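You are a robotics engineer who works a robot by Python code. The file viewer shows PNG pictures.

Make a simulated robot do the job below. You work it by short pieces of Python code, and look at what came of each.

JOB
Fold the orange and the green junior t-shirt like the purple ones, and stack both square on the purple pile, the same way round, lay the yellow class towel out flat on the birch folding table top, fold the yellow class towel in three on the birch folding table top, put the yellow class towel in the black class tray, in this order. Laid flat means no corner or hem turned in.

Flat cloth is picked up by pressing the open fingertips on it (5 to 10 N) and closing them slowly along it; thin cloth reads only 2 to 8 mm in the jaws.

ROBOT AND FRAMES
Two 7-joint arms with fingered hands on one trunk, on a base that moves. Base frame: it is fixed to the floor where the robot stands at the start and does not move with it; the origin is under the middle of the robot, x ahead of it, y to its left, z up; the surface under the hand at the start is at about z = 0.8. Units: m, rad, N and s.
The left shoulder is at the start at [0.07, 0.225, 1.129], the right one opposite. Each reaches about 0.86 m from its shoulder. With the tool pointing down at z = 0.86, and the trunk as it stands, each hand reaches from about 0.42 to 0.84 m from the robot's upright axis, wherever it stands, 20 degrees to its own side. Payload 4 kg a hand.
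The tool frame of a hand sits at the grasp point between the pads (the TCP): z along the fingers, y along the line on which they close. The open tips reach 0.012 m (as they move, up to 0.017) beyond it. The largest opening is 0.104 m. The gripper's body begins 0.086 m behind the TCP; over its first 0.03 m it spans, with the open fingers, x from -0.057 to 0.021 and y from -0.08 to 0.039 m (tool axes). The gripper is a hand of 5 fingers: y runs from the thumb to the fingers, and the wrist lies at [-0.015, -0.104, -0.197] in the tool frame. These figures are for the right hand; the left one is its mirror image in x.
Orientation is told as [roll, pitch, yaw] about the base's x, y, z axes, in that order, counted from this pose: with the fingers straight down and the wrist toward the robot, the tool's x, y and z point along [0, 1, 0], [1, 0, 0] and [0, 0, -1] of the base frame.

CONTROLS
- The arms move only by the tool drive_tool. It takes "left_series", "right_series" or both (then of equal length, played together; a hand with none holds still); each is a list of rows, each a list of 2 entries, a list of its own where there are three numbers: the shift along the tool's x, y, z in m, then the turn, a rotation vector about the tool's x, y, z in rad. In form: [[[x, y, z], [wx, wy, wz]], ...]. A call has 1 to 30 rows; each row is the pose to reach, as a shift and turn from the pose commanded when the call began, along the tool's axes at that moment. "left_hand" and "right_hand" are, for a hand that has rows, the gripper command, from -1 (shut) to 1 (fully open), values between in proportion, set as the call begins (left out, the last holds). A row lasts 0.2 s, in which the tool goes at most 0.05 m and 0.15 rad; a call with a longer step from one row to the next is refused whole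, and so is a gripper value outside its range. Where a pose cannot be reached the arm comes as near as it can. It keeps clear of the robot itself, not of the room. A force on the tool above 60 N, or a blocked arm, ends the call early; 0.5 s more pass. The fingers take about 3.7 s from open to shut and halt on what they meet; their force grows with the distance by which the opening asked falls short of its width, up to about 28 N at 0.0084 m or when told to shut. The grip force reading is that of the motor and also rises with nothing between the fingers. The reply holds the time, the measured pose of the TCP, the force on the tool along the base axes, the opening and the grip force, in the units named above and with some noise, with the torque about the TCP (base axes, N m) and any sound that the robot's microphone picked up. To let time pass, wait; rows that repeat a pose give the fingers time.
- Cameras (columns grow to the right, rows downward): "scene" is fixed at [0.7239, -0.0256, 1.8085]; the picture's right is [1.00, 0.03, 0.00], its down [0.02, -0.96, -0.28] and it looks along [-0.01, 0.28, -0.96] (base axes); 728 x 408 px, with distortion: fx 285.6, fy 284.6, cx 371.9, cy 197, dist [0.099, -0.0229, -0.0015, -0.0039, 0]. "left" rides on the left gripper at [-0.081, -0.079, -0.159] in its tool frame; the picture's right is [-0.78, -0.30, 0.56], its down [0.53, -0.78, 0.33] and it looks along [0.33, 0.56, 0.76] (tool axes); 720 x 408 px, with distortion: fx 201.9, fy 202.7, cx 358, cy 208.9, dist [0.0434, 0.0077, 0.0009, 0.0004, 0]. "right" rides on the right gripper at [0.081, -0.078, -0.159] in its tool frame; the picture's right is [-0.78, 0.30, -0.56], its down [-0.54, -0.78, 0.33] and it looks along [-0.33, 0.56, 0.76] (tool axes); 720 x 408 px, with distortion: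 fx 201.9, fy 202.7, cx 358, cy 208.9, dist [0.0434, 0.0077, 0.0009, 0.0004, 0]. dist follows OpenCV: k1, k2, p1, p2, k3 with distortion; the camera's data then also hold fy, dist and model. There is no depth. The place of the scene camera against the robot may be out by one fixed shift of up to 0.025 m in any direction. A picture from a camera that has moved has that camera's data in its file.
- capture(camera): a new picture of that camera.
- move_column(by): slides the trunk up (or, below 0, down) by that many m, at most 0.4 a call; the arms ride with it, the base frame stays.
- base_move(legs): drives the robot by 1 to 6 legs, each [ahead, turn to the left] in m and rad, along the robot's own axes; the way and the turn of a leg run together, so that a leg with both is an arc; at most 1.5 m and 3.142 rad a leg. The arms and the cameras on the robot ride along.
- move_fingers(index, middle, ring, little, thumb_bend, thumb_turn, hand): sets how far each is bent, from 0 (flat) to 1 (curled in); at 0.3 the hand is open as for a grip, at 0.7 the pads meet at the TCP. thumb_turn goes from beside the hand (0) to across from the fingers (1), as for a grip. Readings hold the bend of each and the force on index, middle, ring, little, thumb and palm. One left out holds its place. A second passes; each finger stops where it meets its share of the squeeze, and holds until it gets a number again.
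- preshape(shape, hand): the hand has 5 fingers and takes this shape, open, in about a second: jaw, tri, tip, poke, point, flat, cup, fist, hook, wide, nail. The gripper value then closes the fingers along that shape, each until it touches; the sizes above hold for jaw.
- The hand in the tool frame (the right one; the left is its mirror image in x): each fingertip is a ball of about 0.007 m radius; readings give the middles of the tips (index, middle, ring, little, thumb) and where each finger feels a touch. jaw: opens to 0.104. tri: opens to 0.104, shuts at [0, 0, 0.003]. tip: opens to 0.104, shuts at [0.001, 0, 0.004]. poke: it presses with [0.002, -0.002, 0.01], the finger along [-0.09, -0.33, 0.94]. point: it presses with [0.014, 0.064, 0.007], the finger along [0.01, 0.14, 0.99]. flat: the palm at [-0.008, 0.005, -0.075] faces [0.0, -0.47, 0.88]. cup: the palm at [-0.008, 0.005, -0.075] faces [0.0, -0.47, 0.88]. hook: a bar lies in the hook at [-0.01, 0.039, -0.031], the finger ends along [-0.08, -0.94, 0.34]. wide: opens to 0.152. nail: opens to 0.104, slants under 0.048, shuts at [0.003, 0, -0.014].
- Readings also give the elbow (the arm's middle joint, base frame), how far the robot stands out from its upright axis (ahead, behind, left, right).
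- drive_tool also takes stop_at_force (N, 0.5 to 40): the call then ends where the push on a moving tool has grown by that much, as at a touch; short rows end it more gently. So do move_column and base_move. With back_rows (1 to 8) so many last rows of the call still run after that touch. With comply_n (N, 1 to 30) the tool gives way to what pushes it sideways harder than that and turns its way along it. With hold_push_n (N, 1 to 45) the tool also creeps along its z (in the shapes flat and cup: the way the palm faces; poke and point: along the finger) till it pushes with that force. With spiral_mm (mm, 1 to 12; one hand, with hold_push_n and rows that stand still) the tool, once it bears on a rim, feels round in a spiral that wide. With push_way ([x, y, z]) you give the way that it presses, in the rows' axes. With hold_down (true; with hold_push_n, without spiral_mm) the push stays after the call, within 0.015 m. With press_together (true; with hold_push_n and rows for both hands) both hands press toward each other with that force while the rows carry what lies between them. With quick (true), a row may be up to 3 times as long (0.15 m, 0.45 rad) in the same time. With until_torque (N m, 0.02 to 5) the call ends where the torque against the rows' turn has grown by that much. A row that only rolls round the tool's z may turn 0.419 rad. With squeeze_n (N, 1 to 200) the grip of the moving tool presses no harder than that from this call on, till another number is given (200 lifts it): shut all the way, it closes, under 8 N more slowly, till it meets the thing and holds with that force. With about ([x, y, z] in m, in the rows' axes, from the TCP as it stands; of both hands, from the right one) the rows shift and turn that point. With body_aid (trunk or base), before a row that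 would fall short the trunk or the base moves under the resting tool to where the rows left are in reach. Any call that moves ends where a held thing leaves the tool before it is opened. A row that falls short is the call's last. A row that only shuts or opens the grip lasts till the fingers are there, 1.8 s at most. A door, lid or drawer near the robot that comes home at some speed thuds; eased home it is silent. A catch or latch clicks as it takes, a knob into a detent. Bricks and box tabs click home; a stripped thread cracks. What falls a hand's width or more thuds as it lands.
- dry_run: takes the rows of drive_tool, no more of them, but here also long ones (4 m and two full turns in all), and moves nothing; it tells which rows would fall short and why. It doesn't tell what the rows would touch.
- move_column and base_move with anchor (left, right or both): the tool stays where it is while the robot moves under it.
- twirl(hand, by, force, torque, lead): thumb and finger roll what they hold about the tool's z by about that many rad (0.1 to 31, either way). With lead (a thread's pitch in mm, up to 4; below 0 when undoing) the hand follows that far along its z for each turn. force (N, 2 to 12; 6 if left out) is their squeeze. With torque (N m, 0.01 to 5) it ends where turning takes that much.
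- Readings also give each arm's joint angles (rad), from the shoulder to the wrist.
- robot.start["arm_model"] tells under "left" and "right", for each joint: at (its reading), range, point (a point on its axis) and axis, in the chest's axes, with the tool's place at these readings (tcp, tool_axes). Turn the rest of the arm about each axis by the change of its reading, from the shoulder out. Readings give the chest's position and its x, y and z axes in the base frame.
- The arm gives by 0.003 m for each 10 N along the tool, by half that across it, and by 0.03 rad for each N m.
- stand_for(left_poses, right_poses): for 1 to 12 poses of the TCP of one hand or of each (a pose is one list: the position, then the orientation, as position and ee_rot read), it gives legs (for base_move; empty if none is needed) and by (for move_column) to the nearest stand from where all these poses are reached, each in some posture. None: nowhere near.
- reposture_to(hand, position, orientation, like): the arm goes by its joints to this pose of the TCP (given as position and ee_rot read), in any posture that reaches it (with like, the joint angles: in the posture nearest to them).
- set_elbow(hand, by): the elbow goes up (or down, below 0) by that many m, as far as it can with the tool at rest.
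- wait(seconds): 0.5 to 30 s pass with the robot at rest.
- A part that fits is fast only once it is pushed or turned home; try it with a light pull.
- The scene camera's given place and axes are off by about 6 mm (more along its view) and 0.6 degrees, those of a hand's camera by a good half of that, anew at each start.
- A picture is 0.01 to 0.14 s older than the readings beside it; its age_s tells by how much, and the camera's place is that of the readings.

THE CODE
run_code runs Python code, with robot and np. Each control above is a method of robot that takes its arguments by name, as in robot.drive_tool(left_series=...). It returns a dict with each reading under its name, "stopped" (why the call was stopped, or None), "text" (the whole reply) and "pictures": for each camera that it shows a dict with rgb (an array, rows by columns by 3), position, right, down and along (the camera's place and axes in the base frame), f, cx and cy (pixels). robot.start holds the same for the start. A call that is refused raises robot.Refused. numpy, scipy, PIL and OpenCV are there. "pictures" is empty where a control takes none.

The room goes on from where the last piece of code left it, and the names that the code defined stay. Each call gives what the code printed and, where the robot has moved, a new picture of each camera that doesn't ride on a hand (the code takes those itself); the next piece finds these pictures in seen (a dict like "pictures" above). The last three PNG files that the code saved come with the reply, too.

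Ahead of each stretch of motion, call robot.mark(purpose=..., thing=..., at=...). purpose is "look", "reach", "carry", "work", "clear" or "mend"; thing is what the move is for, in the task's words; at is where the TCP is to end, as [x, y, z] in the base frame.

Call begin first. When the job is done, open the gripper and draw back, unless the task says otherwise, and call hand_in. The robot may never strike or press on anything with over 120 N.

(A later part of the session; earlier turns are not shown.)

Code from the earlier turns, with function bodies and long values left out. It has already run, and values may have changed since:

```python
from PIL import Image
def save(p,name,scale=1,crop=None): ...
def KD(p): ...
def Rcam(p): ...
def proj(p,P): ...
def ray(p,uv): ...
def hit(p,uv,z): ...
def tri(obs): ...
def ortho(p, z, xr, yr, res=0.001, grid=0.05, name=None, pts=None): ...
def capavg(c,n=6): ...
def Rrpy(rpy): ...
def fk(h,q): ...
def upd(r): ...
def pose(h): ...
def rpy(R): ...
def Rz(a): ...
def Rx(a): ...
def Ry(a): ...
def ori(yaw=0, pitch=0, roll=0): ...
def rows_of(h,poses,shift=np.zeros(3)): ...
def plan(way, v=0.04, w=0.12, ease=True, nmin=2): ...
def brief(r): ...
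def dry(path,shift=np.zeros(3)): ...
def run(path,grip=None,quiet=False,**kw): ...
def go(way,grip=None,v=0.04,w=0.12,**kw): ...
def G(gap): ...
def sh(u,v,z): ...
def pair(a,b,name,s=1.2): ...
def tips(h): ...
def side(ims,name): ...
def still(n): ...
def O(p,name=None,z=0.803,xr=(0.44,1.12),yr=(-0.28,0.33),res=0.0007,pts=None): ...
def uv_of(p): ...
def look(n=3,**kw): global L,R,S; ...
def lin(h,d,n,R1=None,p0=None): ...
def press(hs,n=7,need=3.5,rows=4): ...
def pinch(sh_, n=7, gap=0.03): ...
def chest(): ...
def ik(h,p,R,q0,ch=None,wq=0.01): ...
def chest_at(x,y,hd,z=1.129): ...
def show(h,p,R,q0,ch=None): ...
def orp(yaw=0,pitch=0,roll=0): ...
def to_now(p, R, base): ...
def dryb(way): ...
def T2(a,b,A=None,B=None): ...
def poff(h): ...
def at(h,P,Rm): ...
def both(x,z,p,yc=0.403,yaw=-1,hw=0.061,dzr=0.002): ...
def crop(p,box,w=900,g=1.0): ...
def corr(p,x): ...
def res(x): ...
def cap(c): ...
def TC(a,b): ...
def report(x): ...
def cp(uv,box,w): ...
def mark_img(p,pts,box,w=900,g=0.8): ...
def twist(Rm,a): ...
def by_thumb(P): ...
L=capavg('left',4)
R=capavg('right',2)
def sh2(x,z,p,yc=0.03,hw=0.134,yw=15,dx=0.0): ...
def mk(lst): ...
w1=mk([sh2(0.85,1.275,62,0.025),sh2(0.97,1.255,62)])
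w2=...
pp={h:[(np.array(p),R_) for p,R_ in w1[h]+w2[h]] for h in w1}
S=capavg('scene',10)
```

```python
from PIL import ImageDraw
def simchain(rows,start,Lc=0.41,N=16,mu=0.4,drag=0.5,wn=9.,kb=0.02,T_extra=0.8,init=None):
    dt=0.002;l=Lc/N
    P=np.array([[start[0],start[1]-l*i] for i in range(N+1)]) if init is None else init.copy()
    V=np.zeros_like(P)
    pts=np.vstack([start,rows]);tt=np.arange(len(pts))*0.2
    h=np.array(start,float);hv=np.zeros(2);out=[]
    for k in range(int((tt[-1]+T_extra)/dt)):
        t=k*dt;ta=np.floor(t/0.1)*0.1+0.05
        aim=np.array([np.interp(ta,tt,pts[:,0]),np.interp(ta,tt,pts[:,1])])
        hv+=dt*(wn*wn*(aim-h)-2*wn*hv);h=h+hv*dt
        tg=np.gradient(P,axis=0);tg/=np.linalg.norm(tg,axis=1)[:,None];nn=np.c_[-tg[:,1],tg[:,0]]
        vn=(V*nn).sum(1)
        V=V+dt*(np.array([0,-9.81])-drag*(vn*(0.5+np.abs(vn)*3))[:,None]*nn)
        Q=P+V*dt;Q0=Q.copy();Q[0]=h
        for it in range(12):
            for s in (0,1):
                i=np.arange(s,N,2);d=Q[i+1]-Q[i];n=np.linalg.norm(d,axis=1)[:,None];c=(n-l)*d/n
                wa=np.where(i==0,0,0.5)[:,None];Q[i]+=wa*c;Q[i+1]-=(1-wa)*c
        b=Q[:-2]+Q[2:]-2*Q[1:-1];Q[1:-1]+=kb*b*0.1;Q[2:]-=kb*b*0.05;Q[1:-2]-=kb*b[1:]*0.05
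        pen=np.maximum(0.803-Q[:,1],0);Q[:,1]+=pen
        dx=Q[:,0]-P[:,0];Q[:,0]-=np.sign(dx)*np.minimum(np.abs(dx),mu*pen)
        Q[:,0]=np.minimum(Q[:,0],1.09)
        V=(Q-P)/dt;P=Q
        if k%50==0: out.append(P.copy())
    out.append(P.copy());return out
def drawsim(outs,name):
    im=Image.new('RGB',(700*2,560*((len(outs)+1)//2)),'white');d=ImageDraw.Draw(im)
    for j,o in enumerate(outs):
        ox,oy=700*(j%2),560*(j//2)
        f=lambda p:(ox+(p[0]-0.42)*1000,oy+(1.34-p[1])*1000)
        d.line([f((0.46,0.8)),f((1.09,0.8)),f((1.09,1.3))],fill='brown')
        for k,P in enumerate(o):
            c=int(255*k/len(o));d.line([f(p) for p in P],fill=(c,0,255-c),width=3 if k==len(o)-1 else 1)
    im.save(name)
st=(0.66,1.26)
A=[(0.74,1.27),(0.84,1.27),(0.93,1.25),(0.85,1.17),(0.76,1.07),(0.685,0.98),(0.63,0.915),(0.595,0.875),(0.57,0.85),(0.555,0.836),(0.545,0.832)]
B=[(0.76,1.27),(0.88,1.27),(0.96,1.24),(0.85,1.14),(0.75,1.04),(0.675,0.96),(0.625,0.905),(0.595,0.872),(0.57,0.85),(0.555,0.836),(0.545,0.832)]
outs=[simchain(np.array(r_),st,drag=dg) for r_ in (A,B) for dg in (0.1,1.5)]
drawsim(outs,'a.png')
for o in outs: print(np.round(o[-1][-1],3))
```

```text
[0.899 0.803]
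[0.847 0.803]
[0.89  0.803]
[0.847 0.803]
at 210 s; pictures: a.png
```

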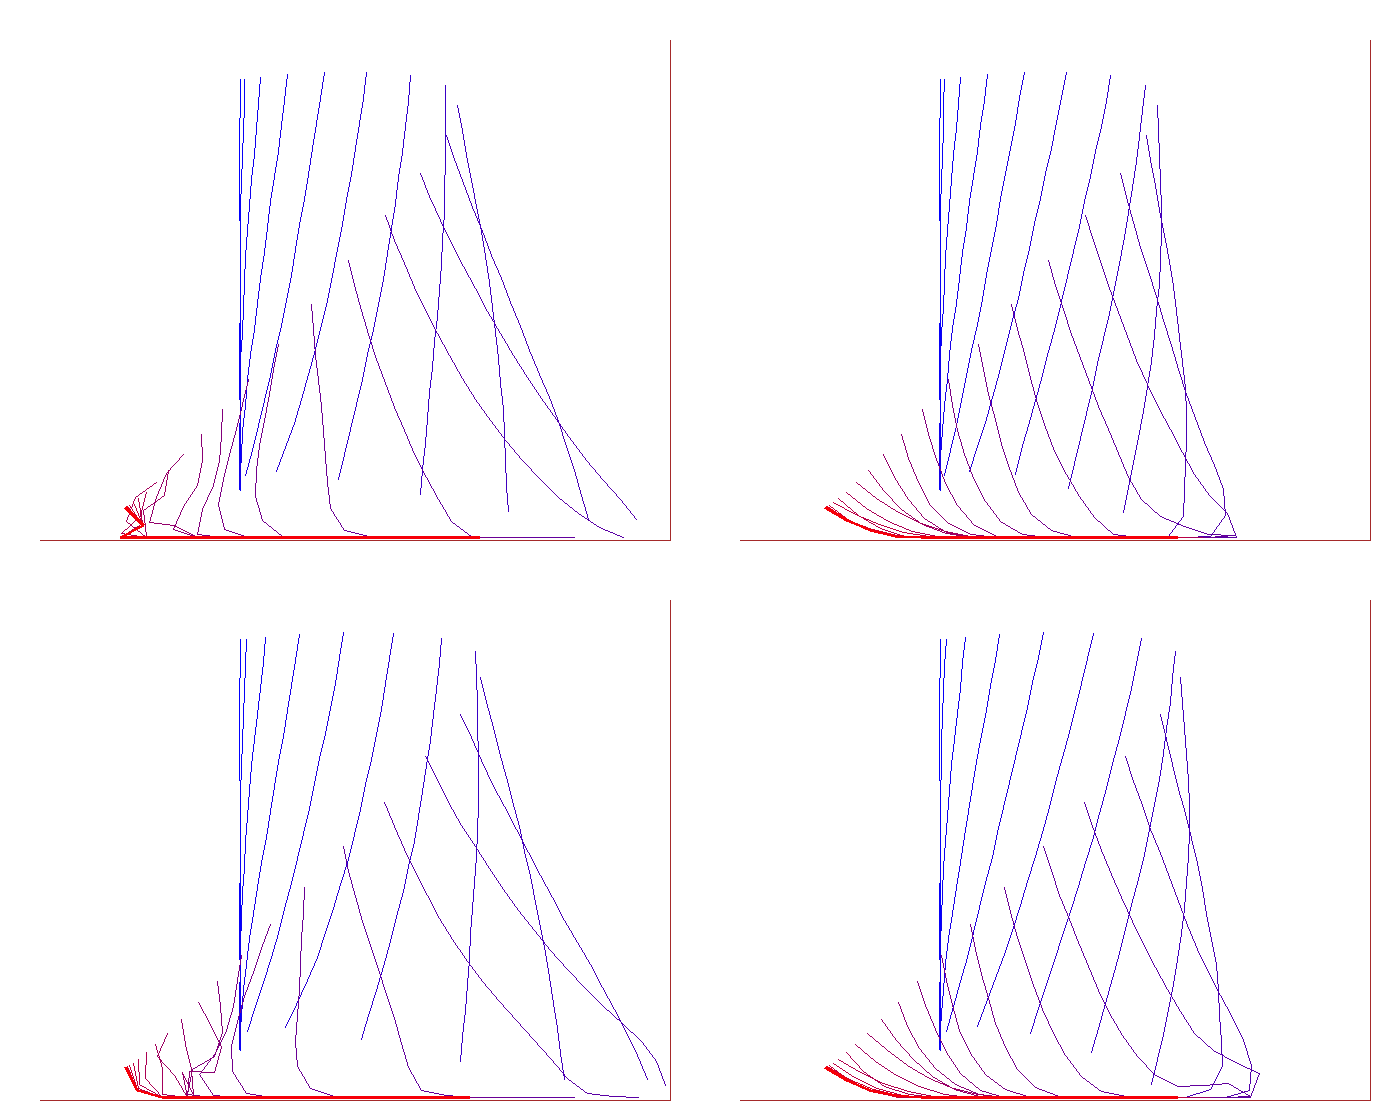

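```python
import time
def simb(rowsB,start,drag,mu,wn,Lc=0.41,N=12,kb=0.02,T_extra=0.6,dt=0.004):
    B=len(rowsB);l=Lc/N
    P=np.zeros((B,N+1,2));P[:,:,0]=start[0];P[:,:,1]=start[1]-l*np.arange(N+1)
    V=np.zeros_like(P);pts=np.concatenate([np.tile(np.array(start)[None,None],(B,1,1)),rowsB],1);n=pts.shape[1]
    h=pts[:,0].copy();hv=np.zeros((B,2));first=np.full(B,np.nan);back=np.zeros(B);xmax=np.zeros(B)
    for k in range(int(((n-1)*0.2+T_extra)/dt)):
        ta=(np.floor(k*dt/0.1)*0.1+0.05)/0.2;i0=min(int(ta),n-1);i1=min(i0+1,n-1);aim=pts[:,i0]+(ta-int(ta))*(pts[:,i1]-pts[:,i0])
        hv+=dt*(wn[:,None]**2*(aim-h)-2*wn[:,None]*hv);h=h+hv*dt
        tg=np.gradient(P,axis=1);tg/=np.linalg.norm(tg,axis=2)[...,None]+1e-9;nn=np.stack([-tg[...,1],tg[...,0]],-1)
        vn=(V*nn).sum(2)
        V=V+dt*(np.array([0,-9.81])-(drag[:,None]*vn*(0.5+np.abs(vn)*3))[...,None]*nn)
        Q=P+V*dt;Q[:,0]=h
        for it in range(12):
            for s in (0,1):
                a=Q[:,s:N:2];b=Q[:,s+1:N+1:2];d=b-a;nr=np.sqrt((d*d).sum(2))[...,None];c=(nr-l)*d/nr*0.5
                a+=c;b-=c
            Q[:,0]=h
        b=Q[:,:-2]+Q[:,2:]-2*Q[:,1:-1];Q[:,1:-1]+=kb*b*0.1;Q[:,2:]-=kb*b*0.05;Q[:,1:-2]-=kb*b[:,1:]*0.05
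        pen=np.maximum(0.803-Q[...,1],0);Q[...,1]+=pen
        dx=Q[...,0]-P[...,0];Q[...,0]-=np.sign(dx)*np.minimum(np.abs(dx),mu[:,None]*pen)
        xmax=np.maximum(xmax,Q[:,-1,0])
        t=(pen[:,-1]>0)&np.isnan(first);d=Q[:,-1]-Q[:,-3];first[t]=np.arctan2(d[t,0],-d[t,1])
        back=np.maximum(back,np.where(~np.isnan(first),(Q[:,:1,0]-Q[...,0]).max(1),0))
        V=(Q-P)/dt;P=Q
    return first,back,P[:,-1,0],xmax
scen=np.array([(d,m,w) for d in (0.1,0.5,1.3) for m in (0.25,0.5) for w in (8,12)],float)
st=(0.64,1.275)
def rowsof(th):
    a1,a2,xr,zr,v1,v2,v3,d1,d2,d3,d4=th
    r=[(st[0]+a1,1.28),(st[0]+a1+a2,1.28),(xr,zr)]
    x,z=xr,zr
    for vx,dz in ((v1,d1),(v2,d2),(v3,d3)):
        x-=vx;z-=dz;r.append((x,z))
    rem=np.array([0.545-x,0.832-z]);sp=np.array([1,1,1,1,0.9,0.7,0.5,0.3]);c=np.cumsum(sp)/sp.sum()
    for s in c: r.append((x+rem[0]*s,z+rem[1]*(s+d4*s*(1-s))))
    return np.array(r)
lo=np.array([0.04,0.06,0.88,1.23,0.0,0.02,0.02,0.0,0.0,0.0,-0.3]);hi=np.array([0.11,0.13,0.98,1.29,0.11,0.11,0.10,0.09,0.09,0.09,0.6])
m=(lo+hi)/2;sd=(hi-lo)/3.5;rng=np.random.default_rng(0);t0=time.time()
for it in range(5):
    TH=np.clip(m+sd*rng.standard_normal((50,len(m))),lo,hi);TH[0]=m
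    RB=np.array([rowsof(t) for t in TH]);K=len(scen)
    f,b,xe,xm=[a.reshape(-1,K) for a in simb(np.repeat(RB,K,0),st,np.tile(scen[:,0],len(TH)),np.tile(scen[:,1],len(TH)),np.tile(scen[:,2],len(TH)))]
    step=np.linalg.norm(np.diff(RB,axis=1),axis=2).max(1)
    sc=f.min(1)+0.5*f.mean(1)-6*b.mean(1)+5*(xe.min(1)-0.95)-5*np.maximum(xm.max(1)-1.07,0)-20*np.maximum(step-0.125,0)
    o=np.argsort(-sc)[:10];m=TH[o].mean(0);sd=0.7*TH[o].std(0)+0.3*sd
    print(it,round(sc[o[0]],2),np.round(f[o[0]],2),np.round(xe[o[0]],2),np.round(b[o[0]].max(),3),round(time.time()-t0))
best=TH[o[0]];print(np.round(rowsof(best),3).tolist())
```

```text
0 -0.14 [0.69 0.89 0.69 0.89 0.59 0.77 0.59 0.78 0.18 0.06 0.18 0.06] [0.88 0.88 0.93 0.88 0.93 0.93 0.95 0.95 0.95 0.88 0.95 0.95] 0.059 4
1 -0.19 [0.58 0.72 0.58 0.72 0.53 0.66 0.54 0.66 0.38 0.51 0.38 0.51] [0.86 0.81 0.88 0.88 0.9  0.88 0.92 0.92 0.93 0.94 0.94 0.95] 0.066 8
2 0.04 [0.62 0.75 0.63 0.75 0.54 0.67 0.54 0.67 0.29 0.37 0.29 0.37] [0.88 0.88 0.92 0.88 0.93 0.92 0.95 0.95 0.95 0.95 0.95 0.95] 0.063 12
3 0.17 [0.5  0.65 0.5  0.65 0.47 0.61 0.48 0.61 0.37 0.51 0.37 0.51] [0.89 0.88 0.92 0.92 0.92 0.92 0.95 0.95 0.95 0.95 0.95 0.95] 0.052 16
4 0.24 [0.73 0.94 0.74 0.95 0.69 0.88 0.69 0.88 0.53 0.74 0.53 0.75] [0.86 0.85 0.88 0.88 0.9  0.88 0.93 0.93 0.93 0.94 0.94 0.95] 0.066 21
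[[0.722, 1.28], [0.798, 1.28], [0.918, 1.265], [0.847, 1.228], [0.808, 1.166], [0.773, 1.076], [0.738, 1.037], [0.702, 0.998], [0.666, 0.96], [0.631, 0.922], [0.598, 0.888], [0.574, 0.862], [0.556, 0.843], [0.545, 0.832]]
at 210 s; pictures: none, as the robot has not moved
```

```python
st=(0.66,1.275)
C1=[(0.73,1.28),(0.82,1.28),(0.935,1.27),(0.885,1.235),(0.835,1.17),(0.79,1.09),(0.75,1.04),(0.71,0.995),(0.672,0.955),(0.638,0.92),(0.612,0.895),(0.595,0.88),(0.57,0.855),(0.555,0.84),(0.545,0.832)]
C2=[(0.74,1.28),(0.84,1.28),(0.945,1.27),(0.90,1.235),(0.845,1.165),(0.795,1.09),(0.75,1.04),(0.71,0.995),(0.672,0.955),(0.638,0.92),(0.612,0.895),(0.595,0.88),(0.57,0.855),(0.555,0.84),(0.545,0.832)]
for C in (C1,C2):
    f,b,xe,xm=simb(np.repeat(np.array(C)[None],len(scen),0),st,*scen.T);print(np.round(f,2),np.round(xe,2),np.round(b,2),xm.max().round(2))
robot.mark(purpose='mend',thing='green junior t-shirt',at=[0.66,0.164,1.275])
r=go(mk([sh2(0.64,1.02,42,yw=23,dx=0.008),sh2(0.67,1.19,55,yw=18,dx=0.004),sh2(0.66,1.275,60,yw=16)]),v=0.04)
ims=[]
for i in range(6):
    p=cap('scene');ims.append(crop(p,(280,150,480,380),330));time.sleep(0.15)
side(ims[:3],'a.png');side(ims[3:],'b.png')
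```

```text
[0.65 0.83 0.66 0.83 0.62 0.79 0.62 0.79 0.5  0.68 0.5  0.68] [0.86 0.81 0.88 0.88 0.91 0.88 0.94 0.93 0.95 0.95 0.95 0.95] [0.06 0.07 0.03 0.04 0.04 0.04 0.01 0.01 0.   0.   0.   0.  ] 1.09
[0.66 0.84 0.66 0.84 0.62 0.78 0.62 0.79 0.48 0.65 0.48 0.66] [0.81 0.81 0.88 0.88 0.91 0.88 0.94 0.93 0.95 0.95 0.95 0.95] [0.07 0.08 0.03 0.04 0.04 0.04 0.01 0.01 0.   0.   0.   0.  ] 1.11
t=213.0 stop=None
 l p=[0.6609, 0.1651, 1.2751] rpy=[-0.2, -59.7, -15.9] F=[0.5, -1.8, 0.7] gap=0.0000 gf=28.1 ff=[0.1, 0.0, 0.1, 0.1, 0.0, 0.0] el=[0.43, 0.468, 1.073]
 r p=[0.6626, -0.1021, 1.2748] rpy=[-0.6, -59.6, 16.8] F=[0.7, 4.1, 1.8] gap=0.0000 gf=28.1 ff=[0.0, 0.0, 0.0, 0.1, 0.0, 0.1] el=[0.339, -0.446, 1.174]
at 215 s; pictures: scene, a.png, b.png
```

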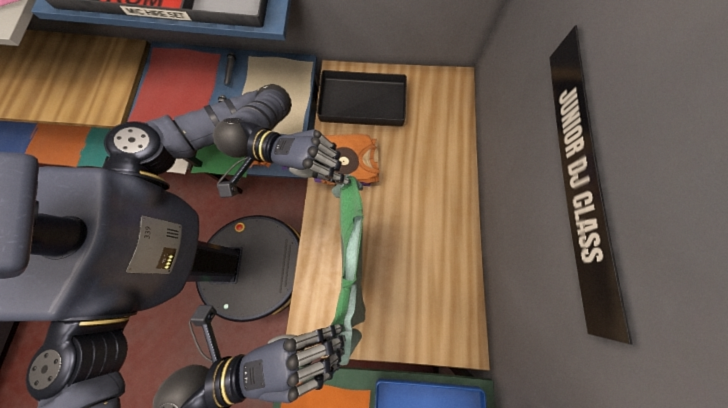

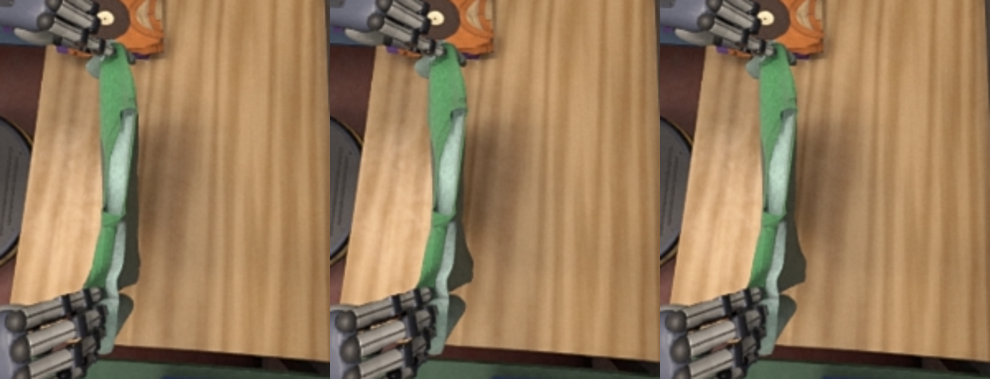

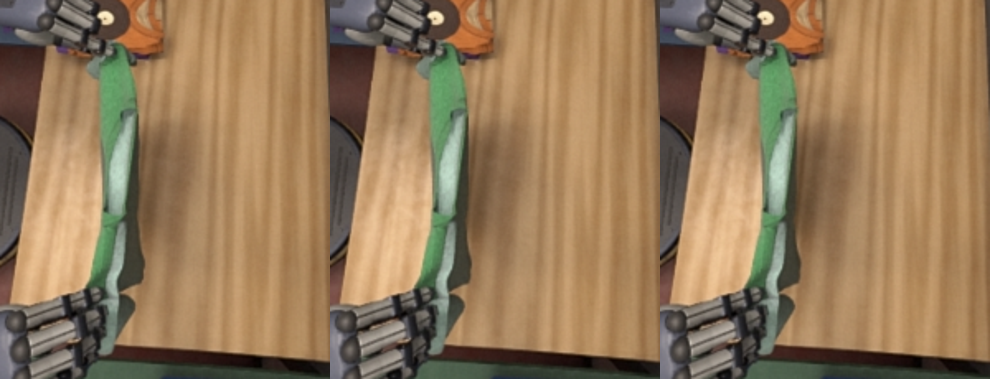

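```python
C=[(0.725,1.28),(0.81,1.28),(0.925,1.27),(0.885,1.235),(0.835,1.17),(0.79,1.095),(0.75,1.045),(0.71,1.0),(0.672,0.96),(0.638,0.925),(0.612,0.898),(0.595,0.882),(0.585,0.872)]
lst=[]
for x,z in C:
    s=(1.275-z)/(1.275-0.87)
    lst.append(sh2(x,z,60-26*max(s,0),hw=0.131,yw=16+11*max(s,0),dx=0.003+0.005*max(s,0)))
path={h:[(np.array(p),R_) for p,R_ in v] for h,v in mk(lst).items()}
print(dry(path))
robot.mark(purpose='mend',thing='green junior t-shirt',at=[0.585,0.161,0.872])
r=run(path,quick=True)
time.sleep(0.5)
look()
```

```text
every row is in reach
left fingertips at the last pose, as now bent (base frame): [[0.591, 0.155, 0.87], [0.56, 0.183, 0.917], [0.562, 0.2, 0.923], [0.564, 0.212, 0.927], [0.582, 0.162, 0.862]]
right fingertips at the last pose, as now bent (base frame): [[0.596, -0.092, 0.87], [0.603, -0.106, 0.871], [0.606, -0.124, 0.871], [0.607, -0.14, 0.883], [0.59, -0.103, 0.865]]
t=218.5 stop=None
 l p=[0.5869, 0.1595, 0.8714] rpy=[-0.1, -34.5, -26.8] F=[1.0, -0.2, 2.0] gap=0.0000 gf=27.8 ff=[0.0, 0.0, 0.0, 0.1, 0.0, 0.1] el=[0.259, 0.525, 0.928]
 r p=[0.593, -0.1007, 0.8717] rpy=[0.1, -34.3, 26.7] F=[0.8, 2.0, 1.8] gap=0.0000 gf=27.5 ff=[0.1, 0.0, 0.1, 0.0, 0.1, 0.0] el=[0.276, -0.468, 1.042]
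at 219 s; pictures: scene, a.png, b.png, c.png
```

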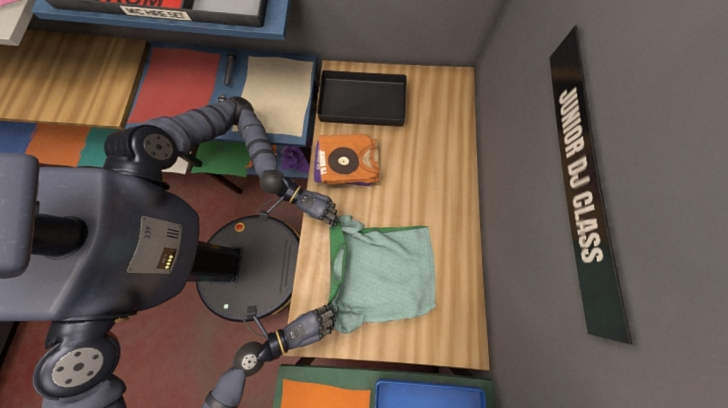

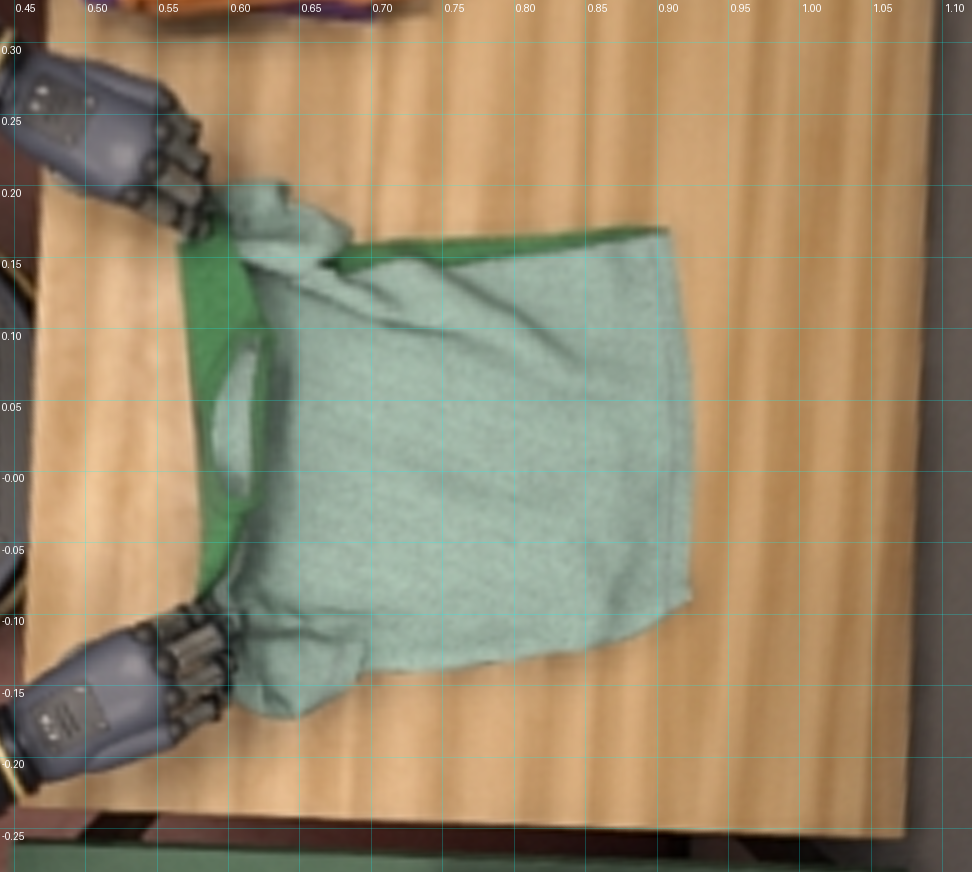

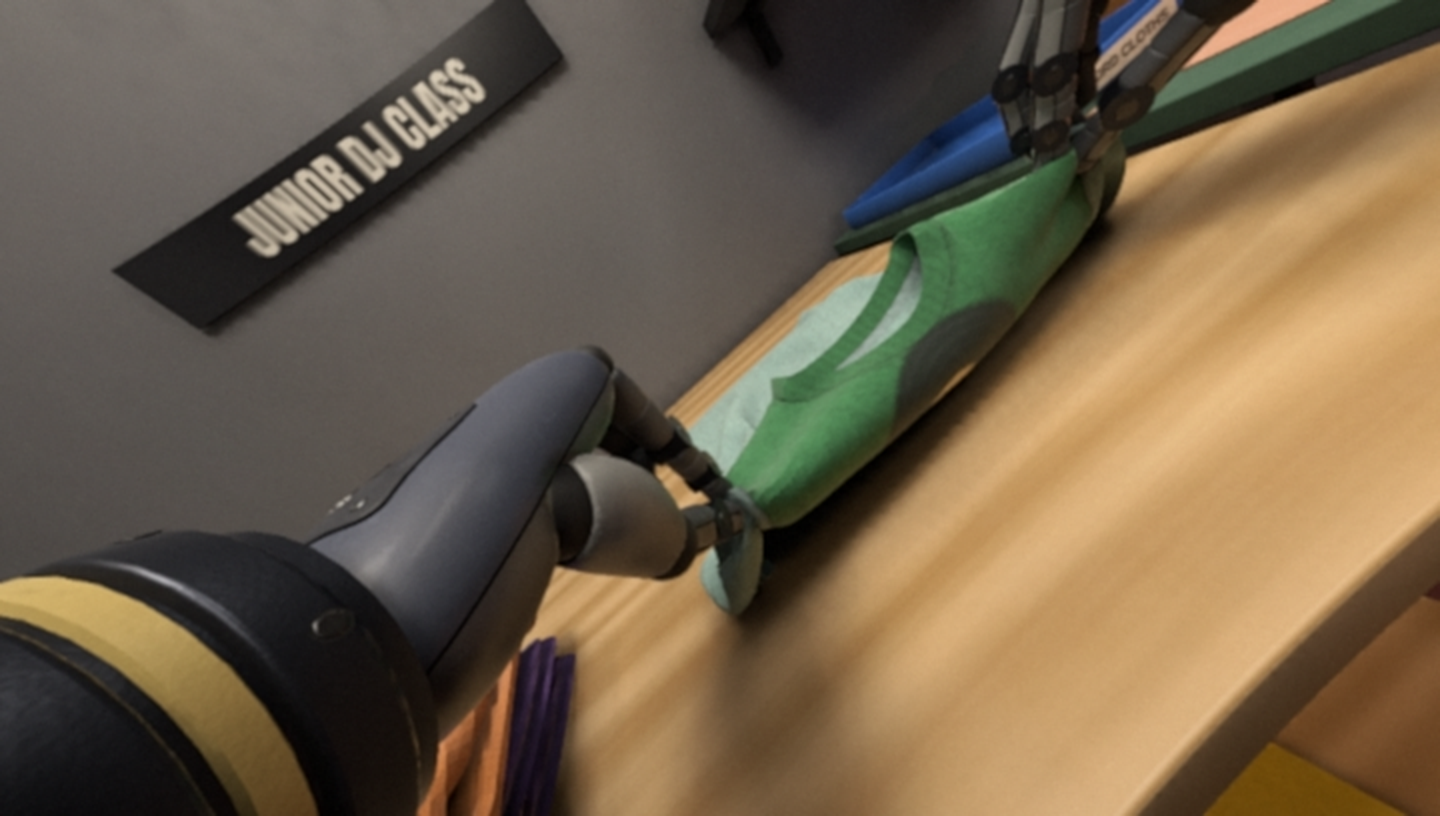

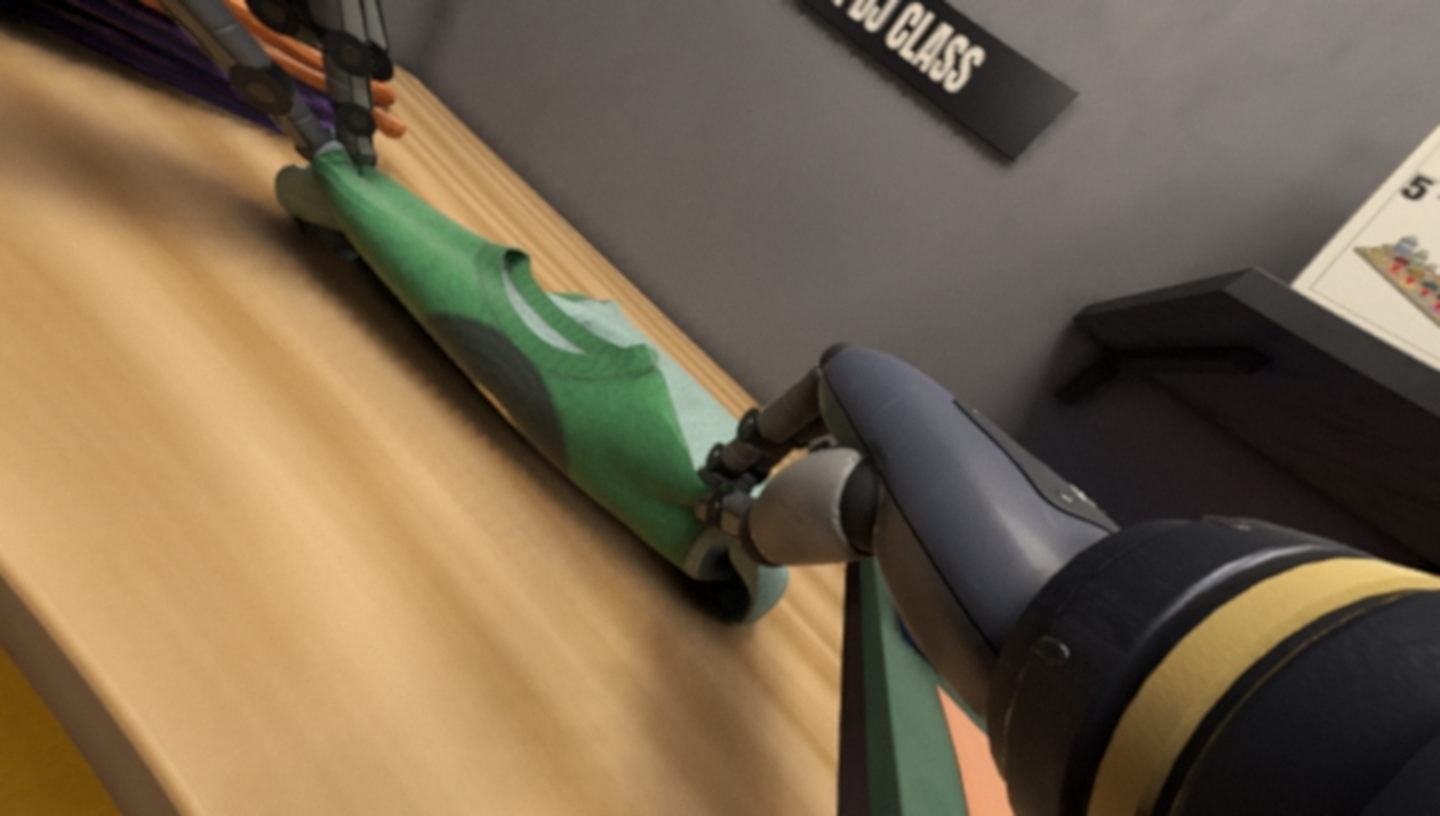

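```python
w=mk([sh2(0.55,0.85,38,yw=29,dx=0.008,hw=0.133),sh2(0.515,0.828,42,yw=32,dx=0.008,hw=0.135)])
path=plan(w,0.02);print(dry(path))
robot.mark(purpose='carry',thing='green junior t-shirt',at=[0.515,0.165,0.828])
r=run(path)
look()
```

```text
every row is in reach
left fingertips at the last pose, as now bent (base frame): [[0.519, 0.16, 0.828], [0.486, 0.193, 0.87], [0.488, 0.211, 0.874], [0.491, 0.223, 0.878], [0.511, 0.167, 0.818]]
right fingertips at the last pose, as now bent (base frame): [[0.525, -0.096, 0.827], [0.534, -0.11, 0.828], [0.538, -0.127, 0.827], [0.54, -0.144, 0.838], [0.521, -0.107, 0.822]]
t=221.3 stop=None
 l p=[0.5146, 0.1651, 0.8279] rpy=[0.0, -41.7, -31.6] F=[1.4, -2.5, 1.9] gap=0.0000 gf=28.4 ff=[0.0, 0.0, 0.0, 0.1, 0.0, 0.1] el=[0.155, 0.534, 0.916]
 r p=[0.5227, -0.1045, 0.828] rpy=[-0.1, -41.8, 32.1] F=[1.5, 4.6, 3.2] gap=0.0000 gf=27.8 ff=[0.0, 0.0, 0.0, 0.1, 0.0, 0.1] el=[0.223, -0.48, 1.032]
at 221 s; pictures: scene, a.png, b.png, c.png
```

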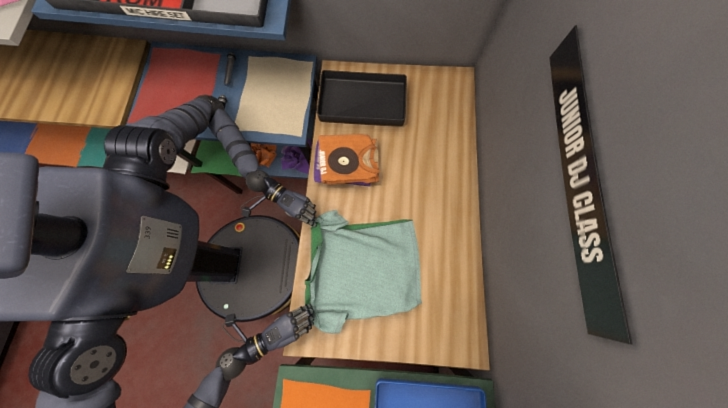

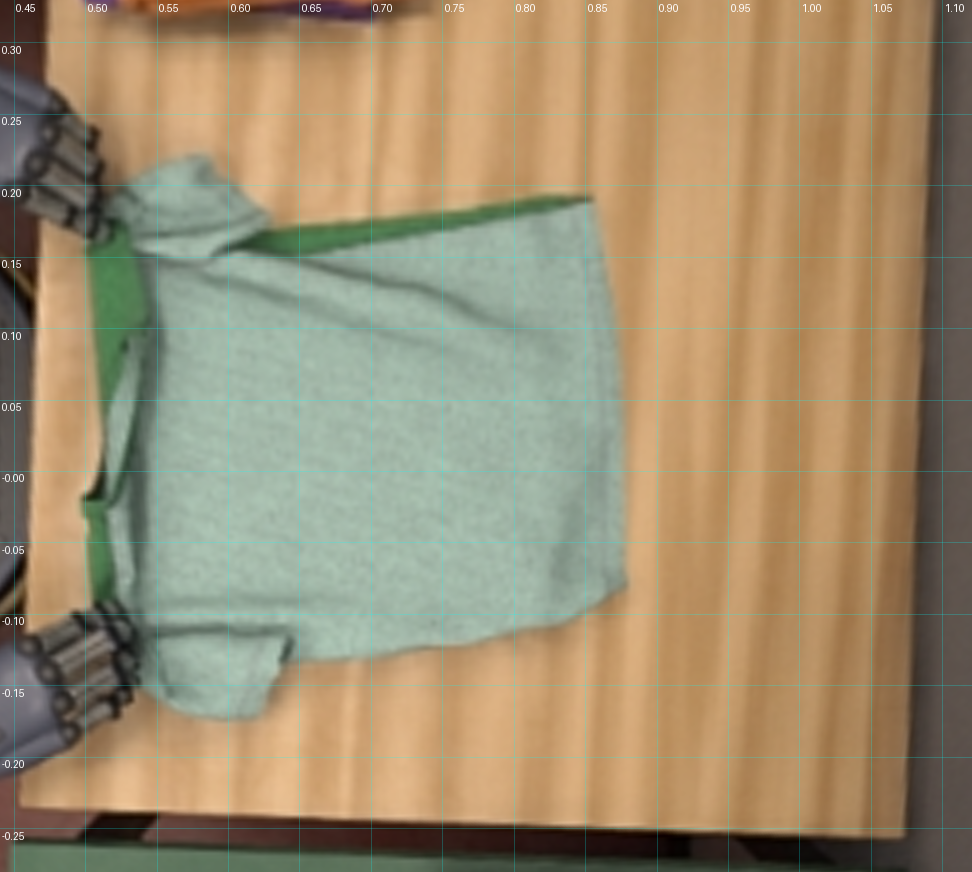

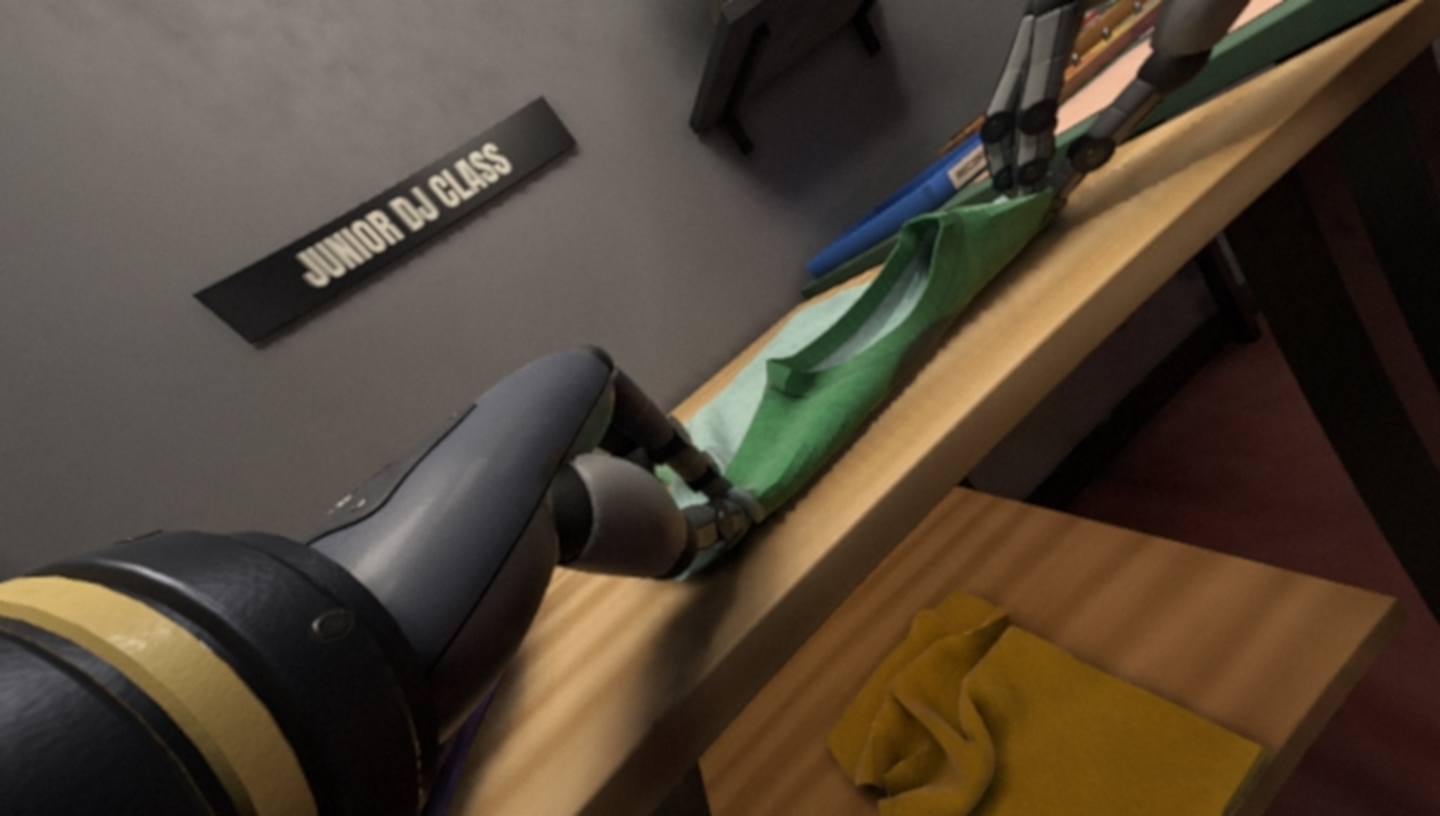

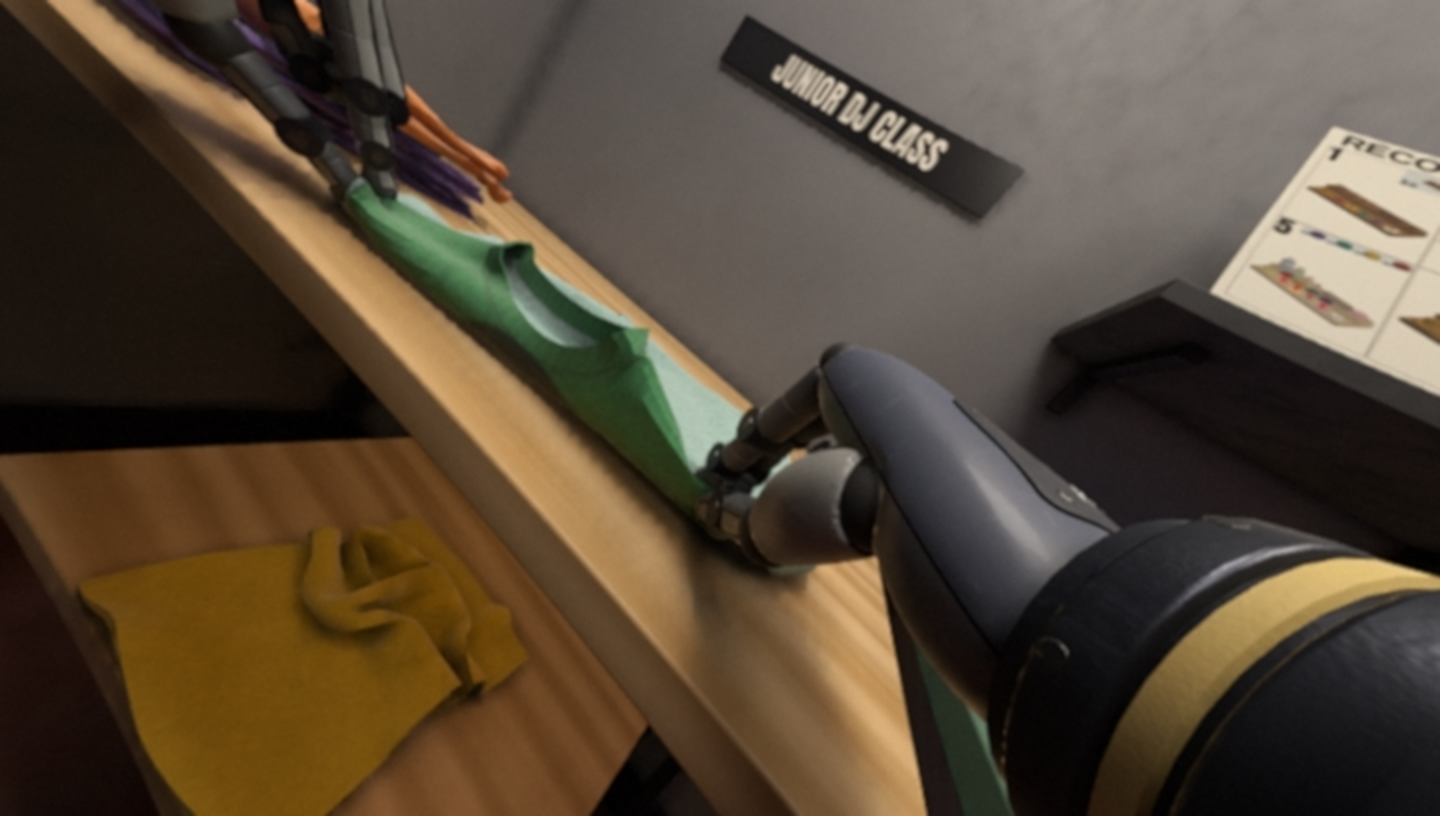

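```python
Ltow3,Rtow3=L,R
a=T2((770,361),(527,244));b=T2((918,218),(646,331));print(np.linalg.norm(a-b))
T2((850,362),(540,325))
O(S,'a.png',0.812,(0.46,0.92),(-0.22,0.26),0.00045)
crop(L,(330,70,560,300),1000,0.7).save('b.png')
crop(R,(150,70,420,300),1000,0.7).save('c.png')
```

```text
[0.5494 0.0873 0.8538] [array([0.2, 0.2]), array([ 0.2, -0.2])]
[ 0.5254 -0.0232  0.8648] [array([-0., -0.]), array([-0.1,  0. ])]
0.11363408824649278
[0.5471 0.0473 0.8216] [array([0.2, 0.2]), array([ 0.1, -0.2])]
at 221 s; pictures: a.png, b.png, c.png
```

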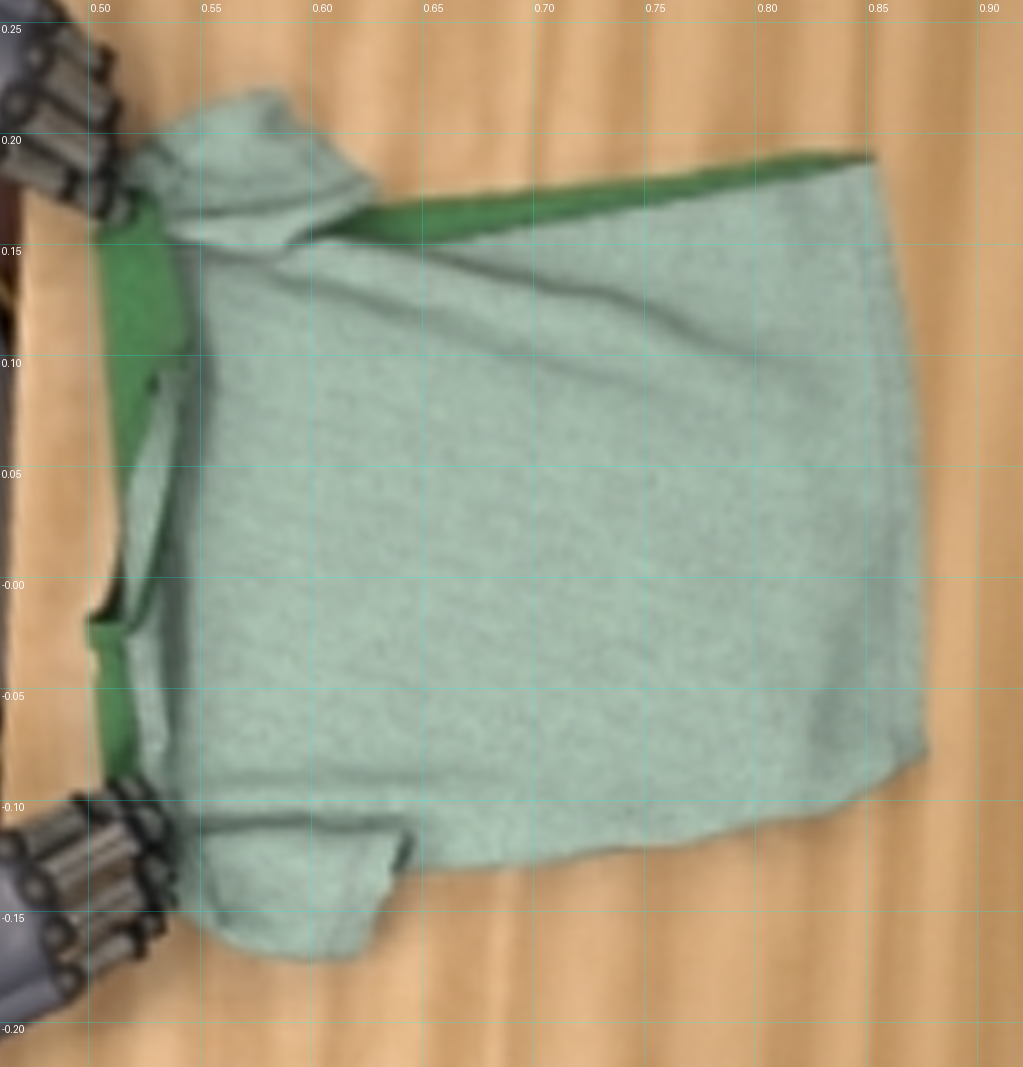

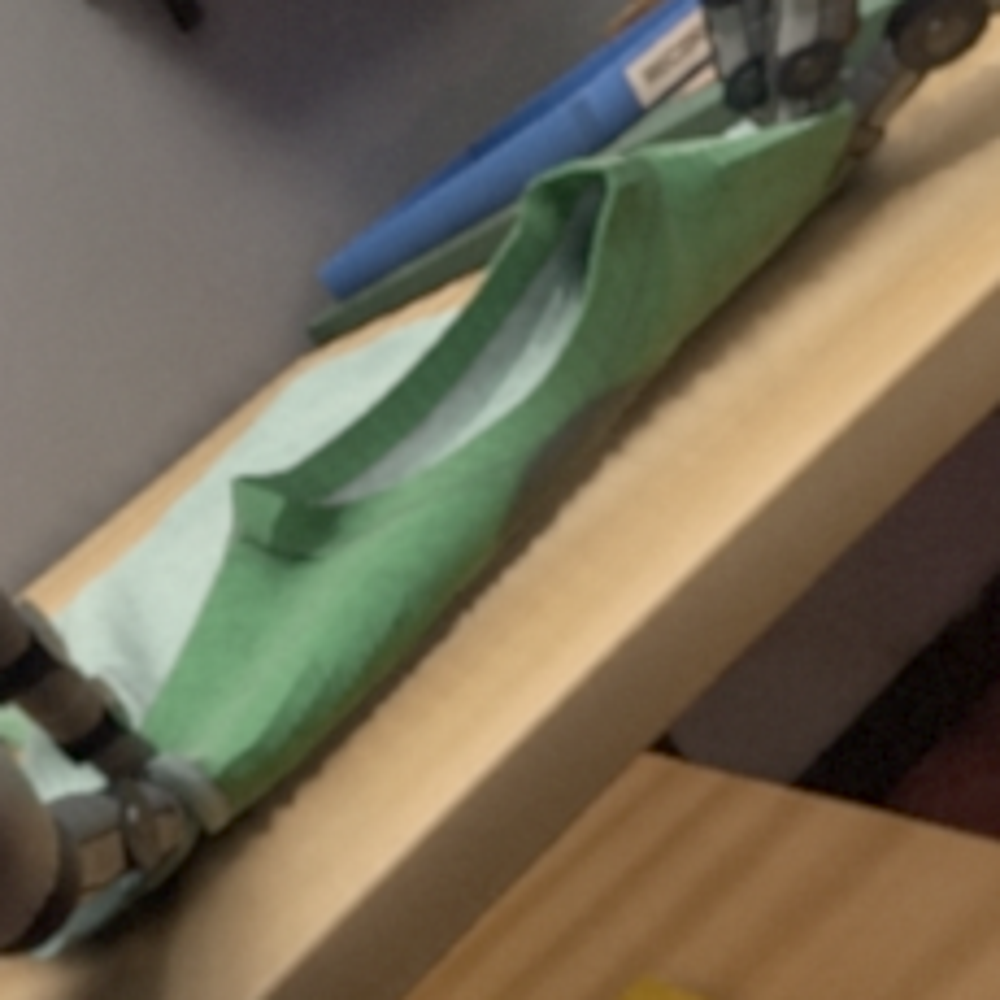

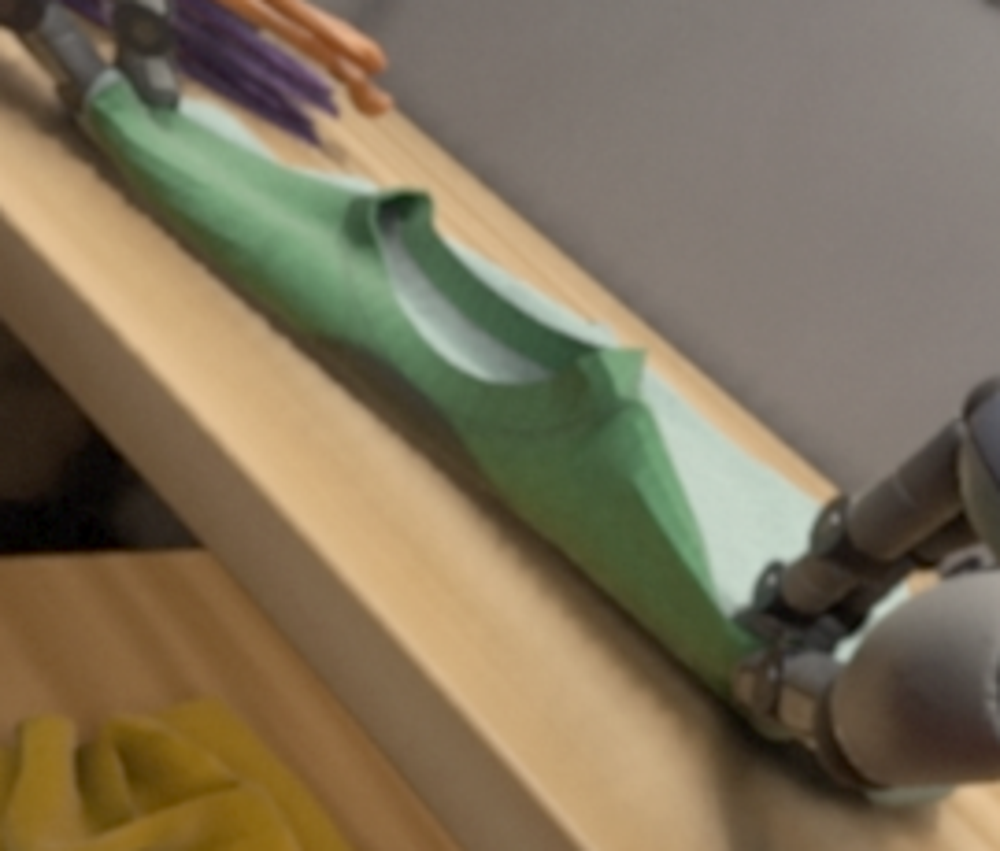

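```python
robot.mark(purpose='clear',thing='green junior t-shirt',at=[0.55,0.23,0.92])
pl,pr=pose('left'),pose('right')
path={'left':lin('left',[-0.002,0,0.006],4),'right':lin('right',[-0.002,0,0.006],4)}
w={'left':[((0.495,0.178,0.85),ori(-32,38)),((0.515,0.21,0.90),ori(-40,20)),((0.56,0.215,0.93),ori(-50,5))],
   'right':[((0.503,-0.118,0.85),ori(32,38)),((0.52,-0.15,0.90),ori(40,20)),((0.57,-0.16,0.93),ori(50,5))]}
p2=plan(w,0.03)
path={h:path[h]+[(p+np.array([0,0,0.006])*max(0,1-i/3),R_) for i,(p,R_) in enumerate(p2[h])] for h in path}
print(dry(path))
r=run(path,{'left':G(0.032),'right':G(0.032)})
look()
```

```text
every row is in reach
left fingertips at the last pose, as now bent (base frame): [[0.562, 0.21, 0.927], [0.563, 0.226, 0.988], [0.573, 0.238, 0.996], [0.581, 0.247, 1.001], [0.553, 0.221, 0.925]]
right fingertips at the last pose, as now bent (base frame): [[0.568, -0.153, 0.925], [0.581, -0.163, 0.926], [0.591, -0.178, 0.929], [0.603, -0.187, 0.942], [0.567, -0.165, 0.926]]
t=224.7 stop=None
 l p=[0.5605, 0.215, 0.9306] rpy=[-0.1, -5.3, -50.1] F=[0.6, 0.3, -0.5] gap=0.0346 gf=0.0 ff=[0.1, 0.1, 0.0, 0.0, 0.0, 0.0] el=[0.315, 0.562, 1.045]
 r p=[0.5707, -0.1603, 0.9299] rpy=[-0.1, -5.2, 50.2] F=[-1.2, 1.8, 1.2] gap=0.0335 gf=0.1 ff=[0.0, 0.0, 0.0, 0.0, 0.0, 0.0] el=[0.28, -0.477, 1.097]
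at 225 s; pictures: scene, a.png, b.png, c.png
```

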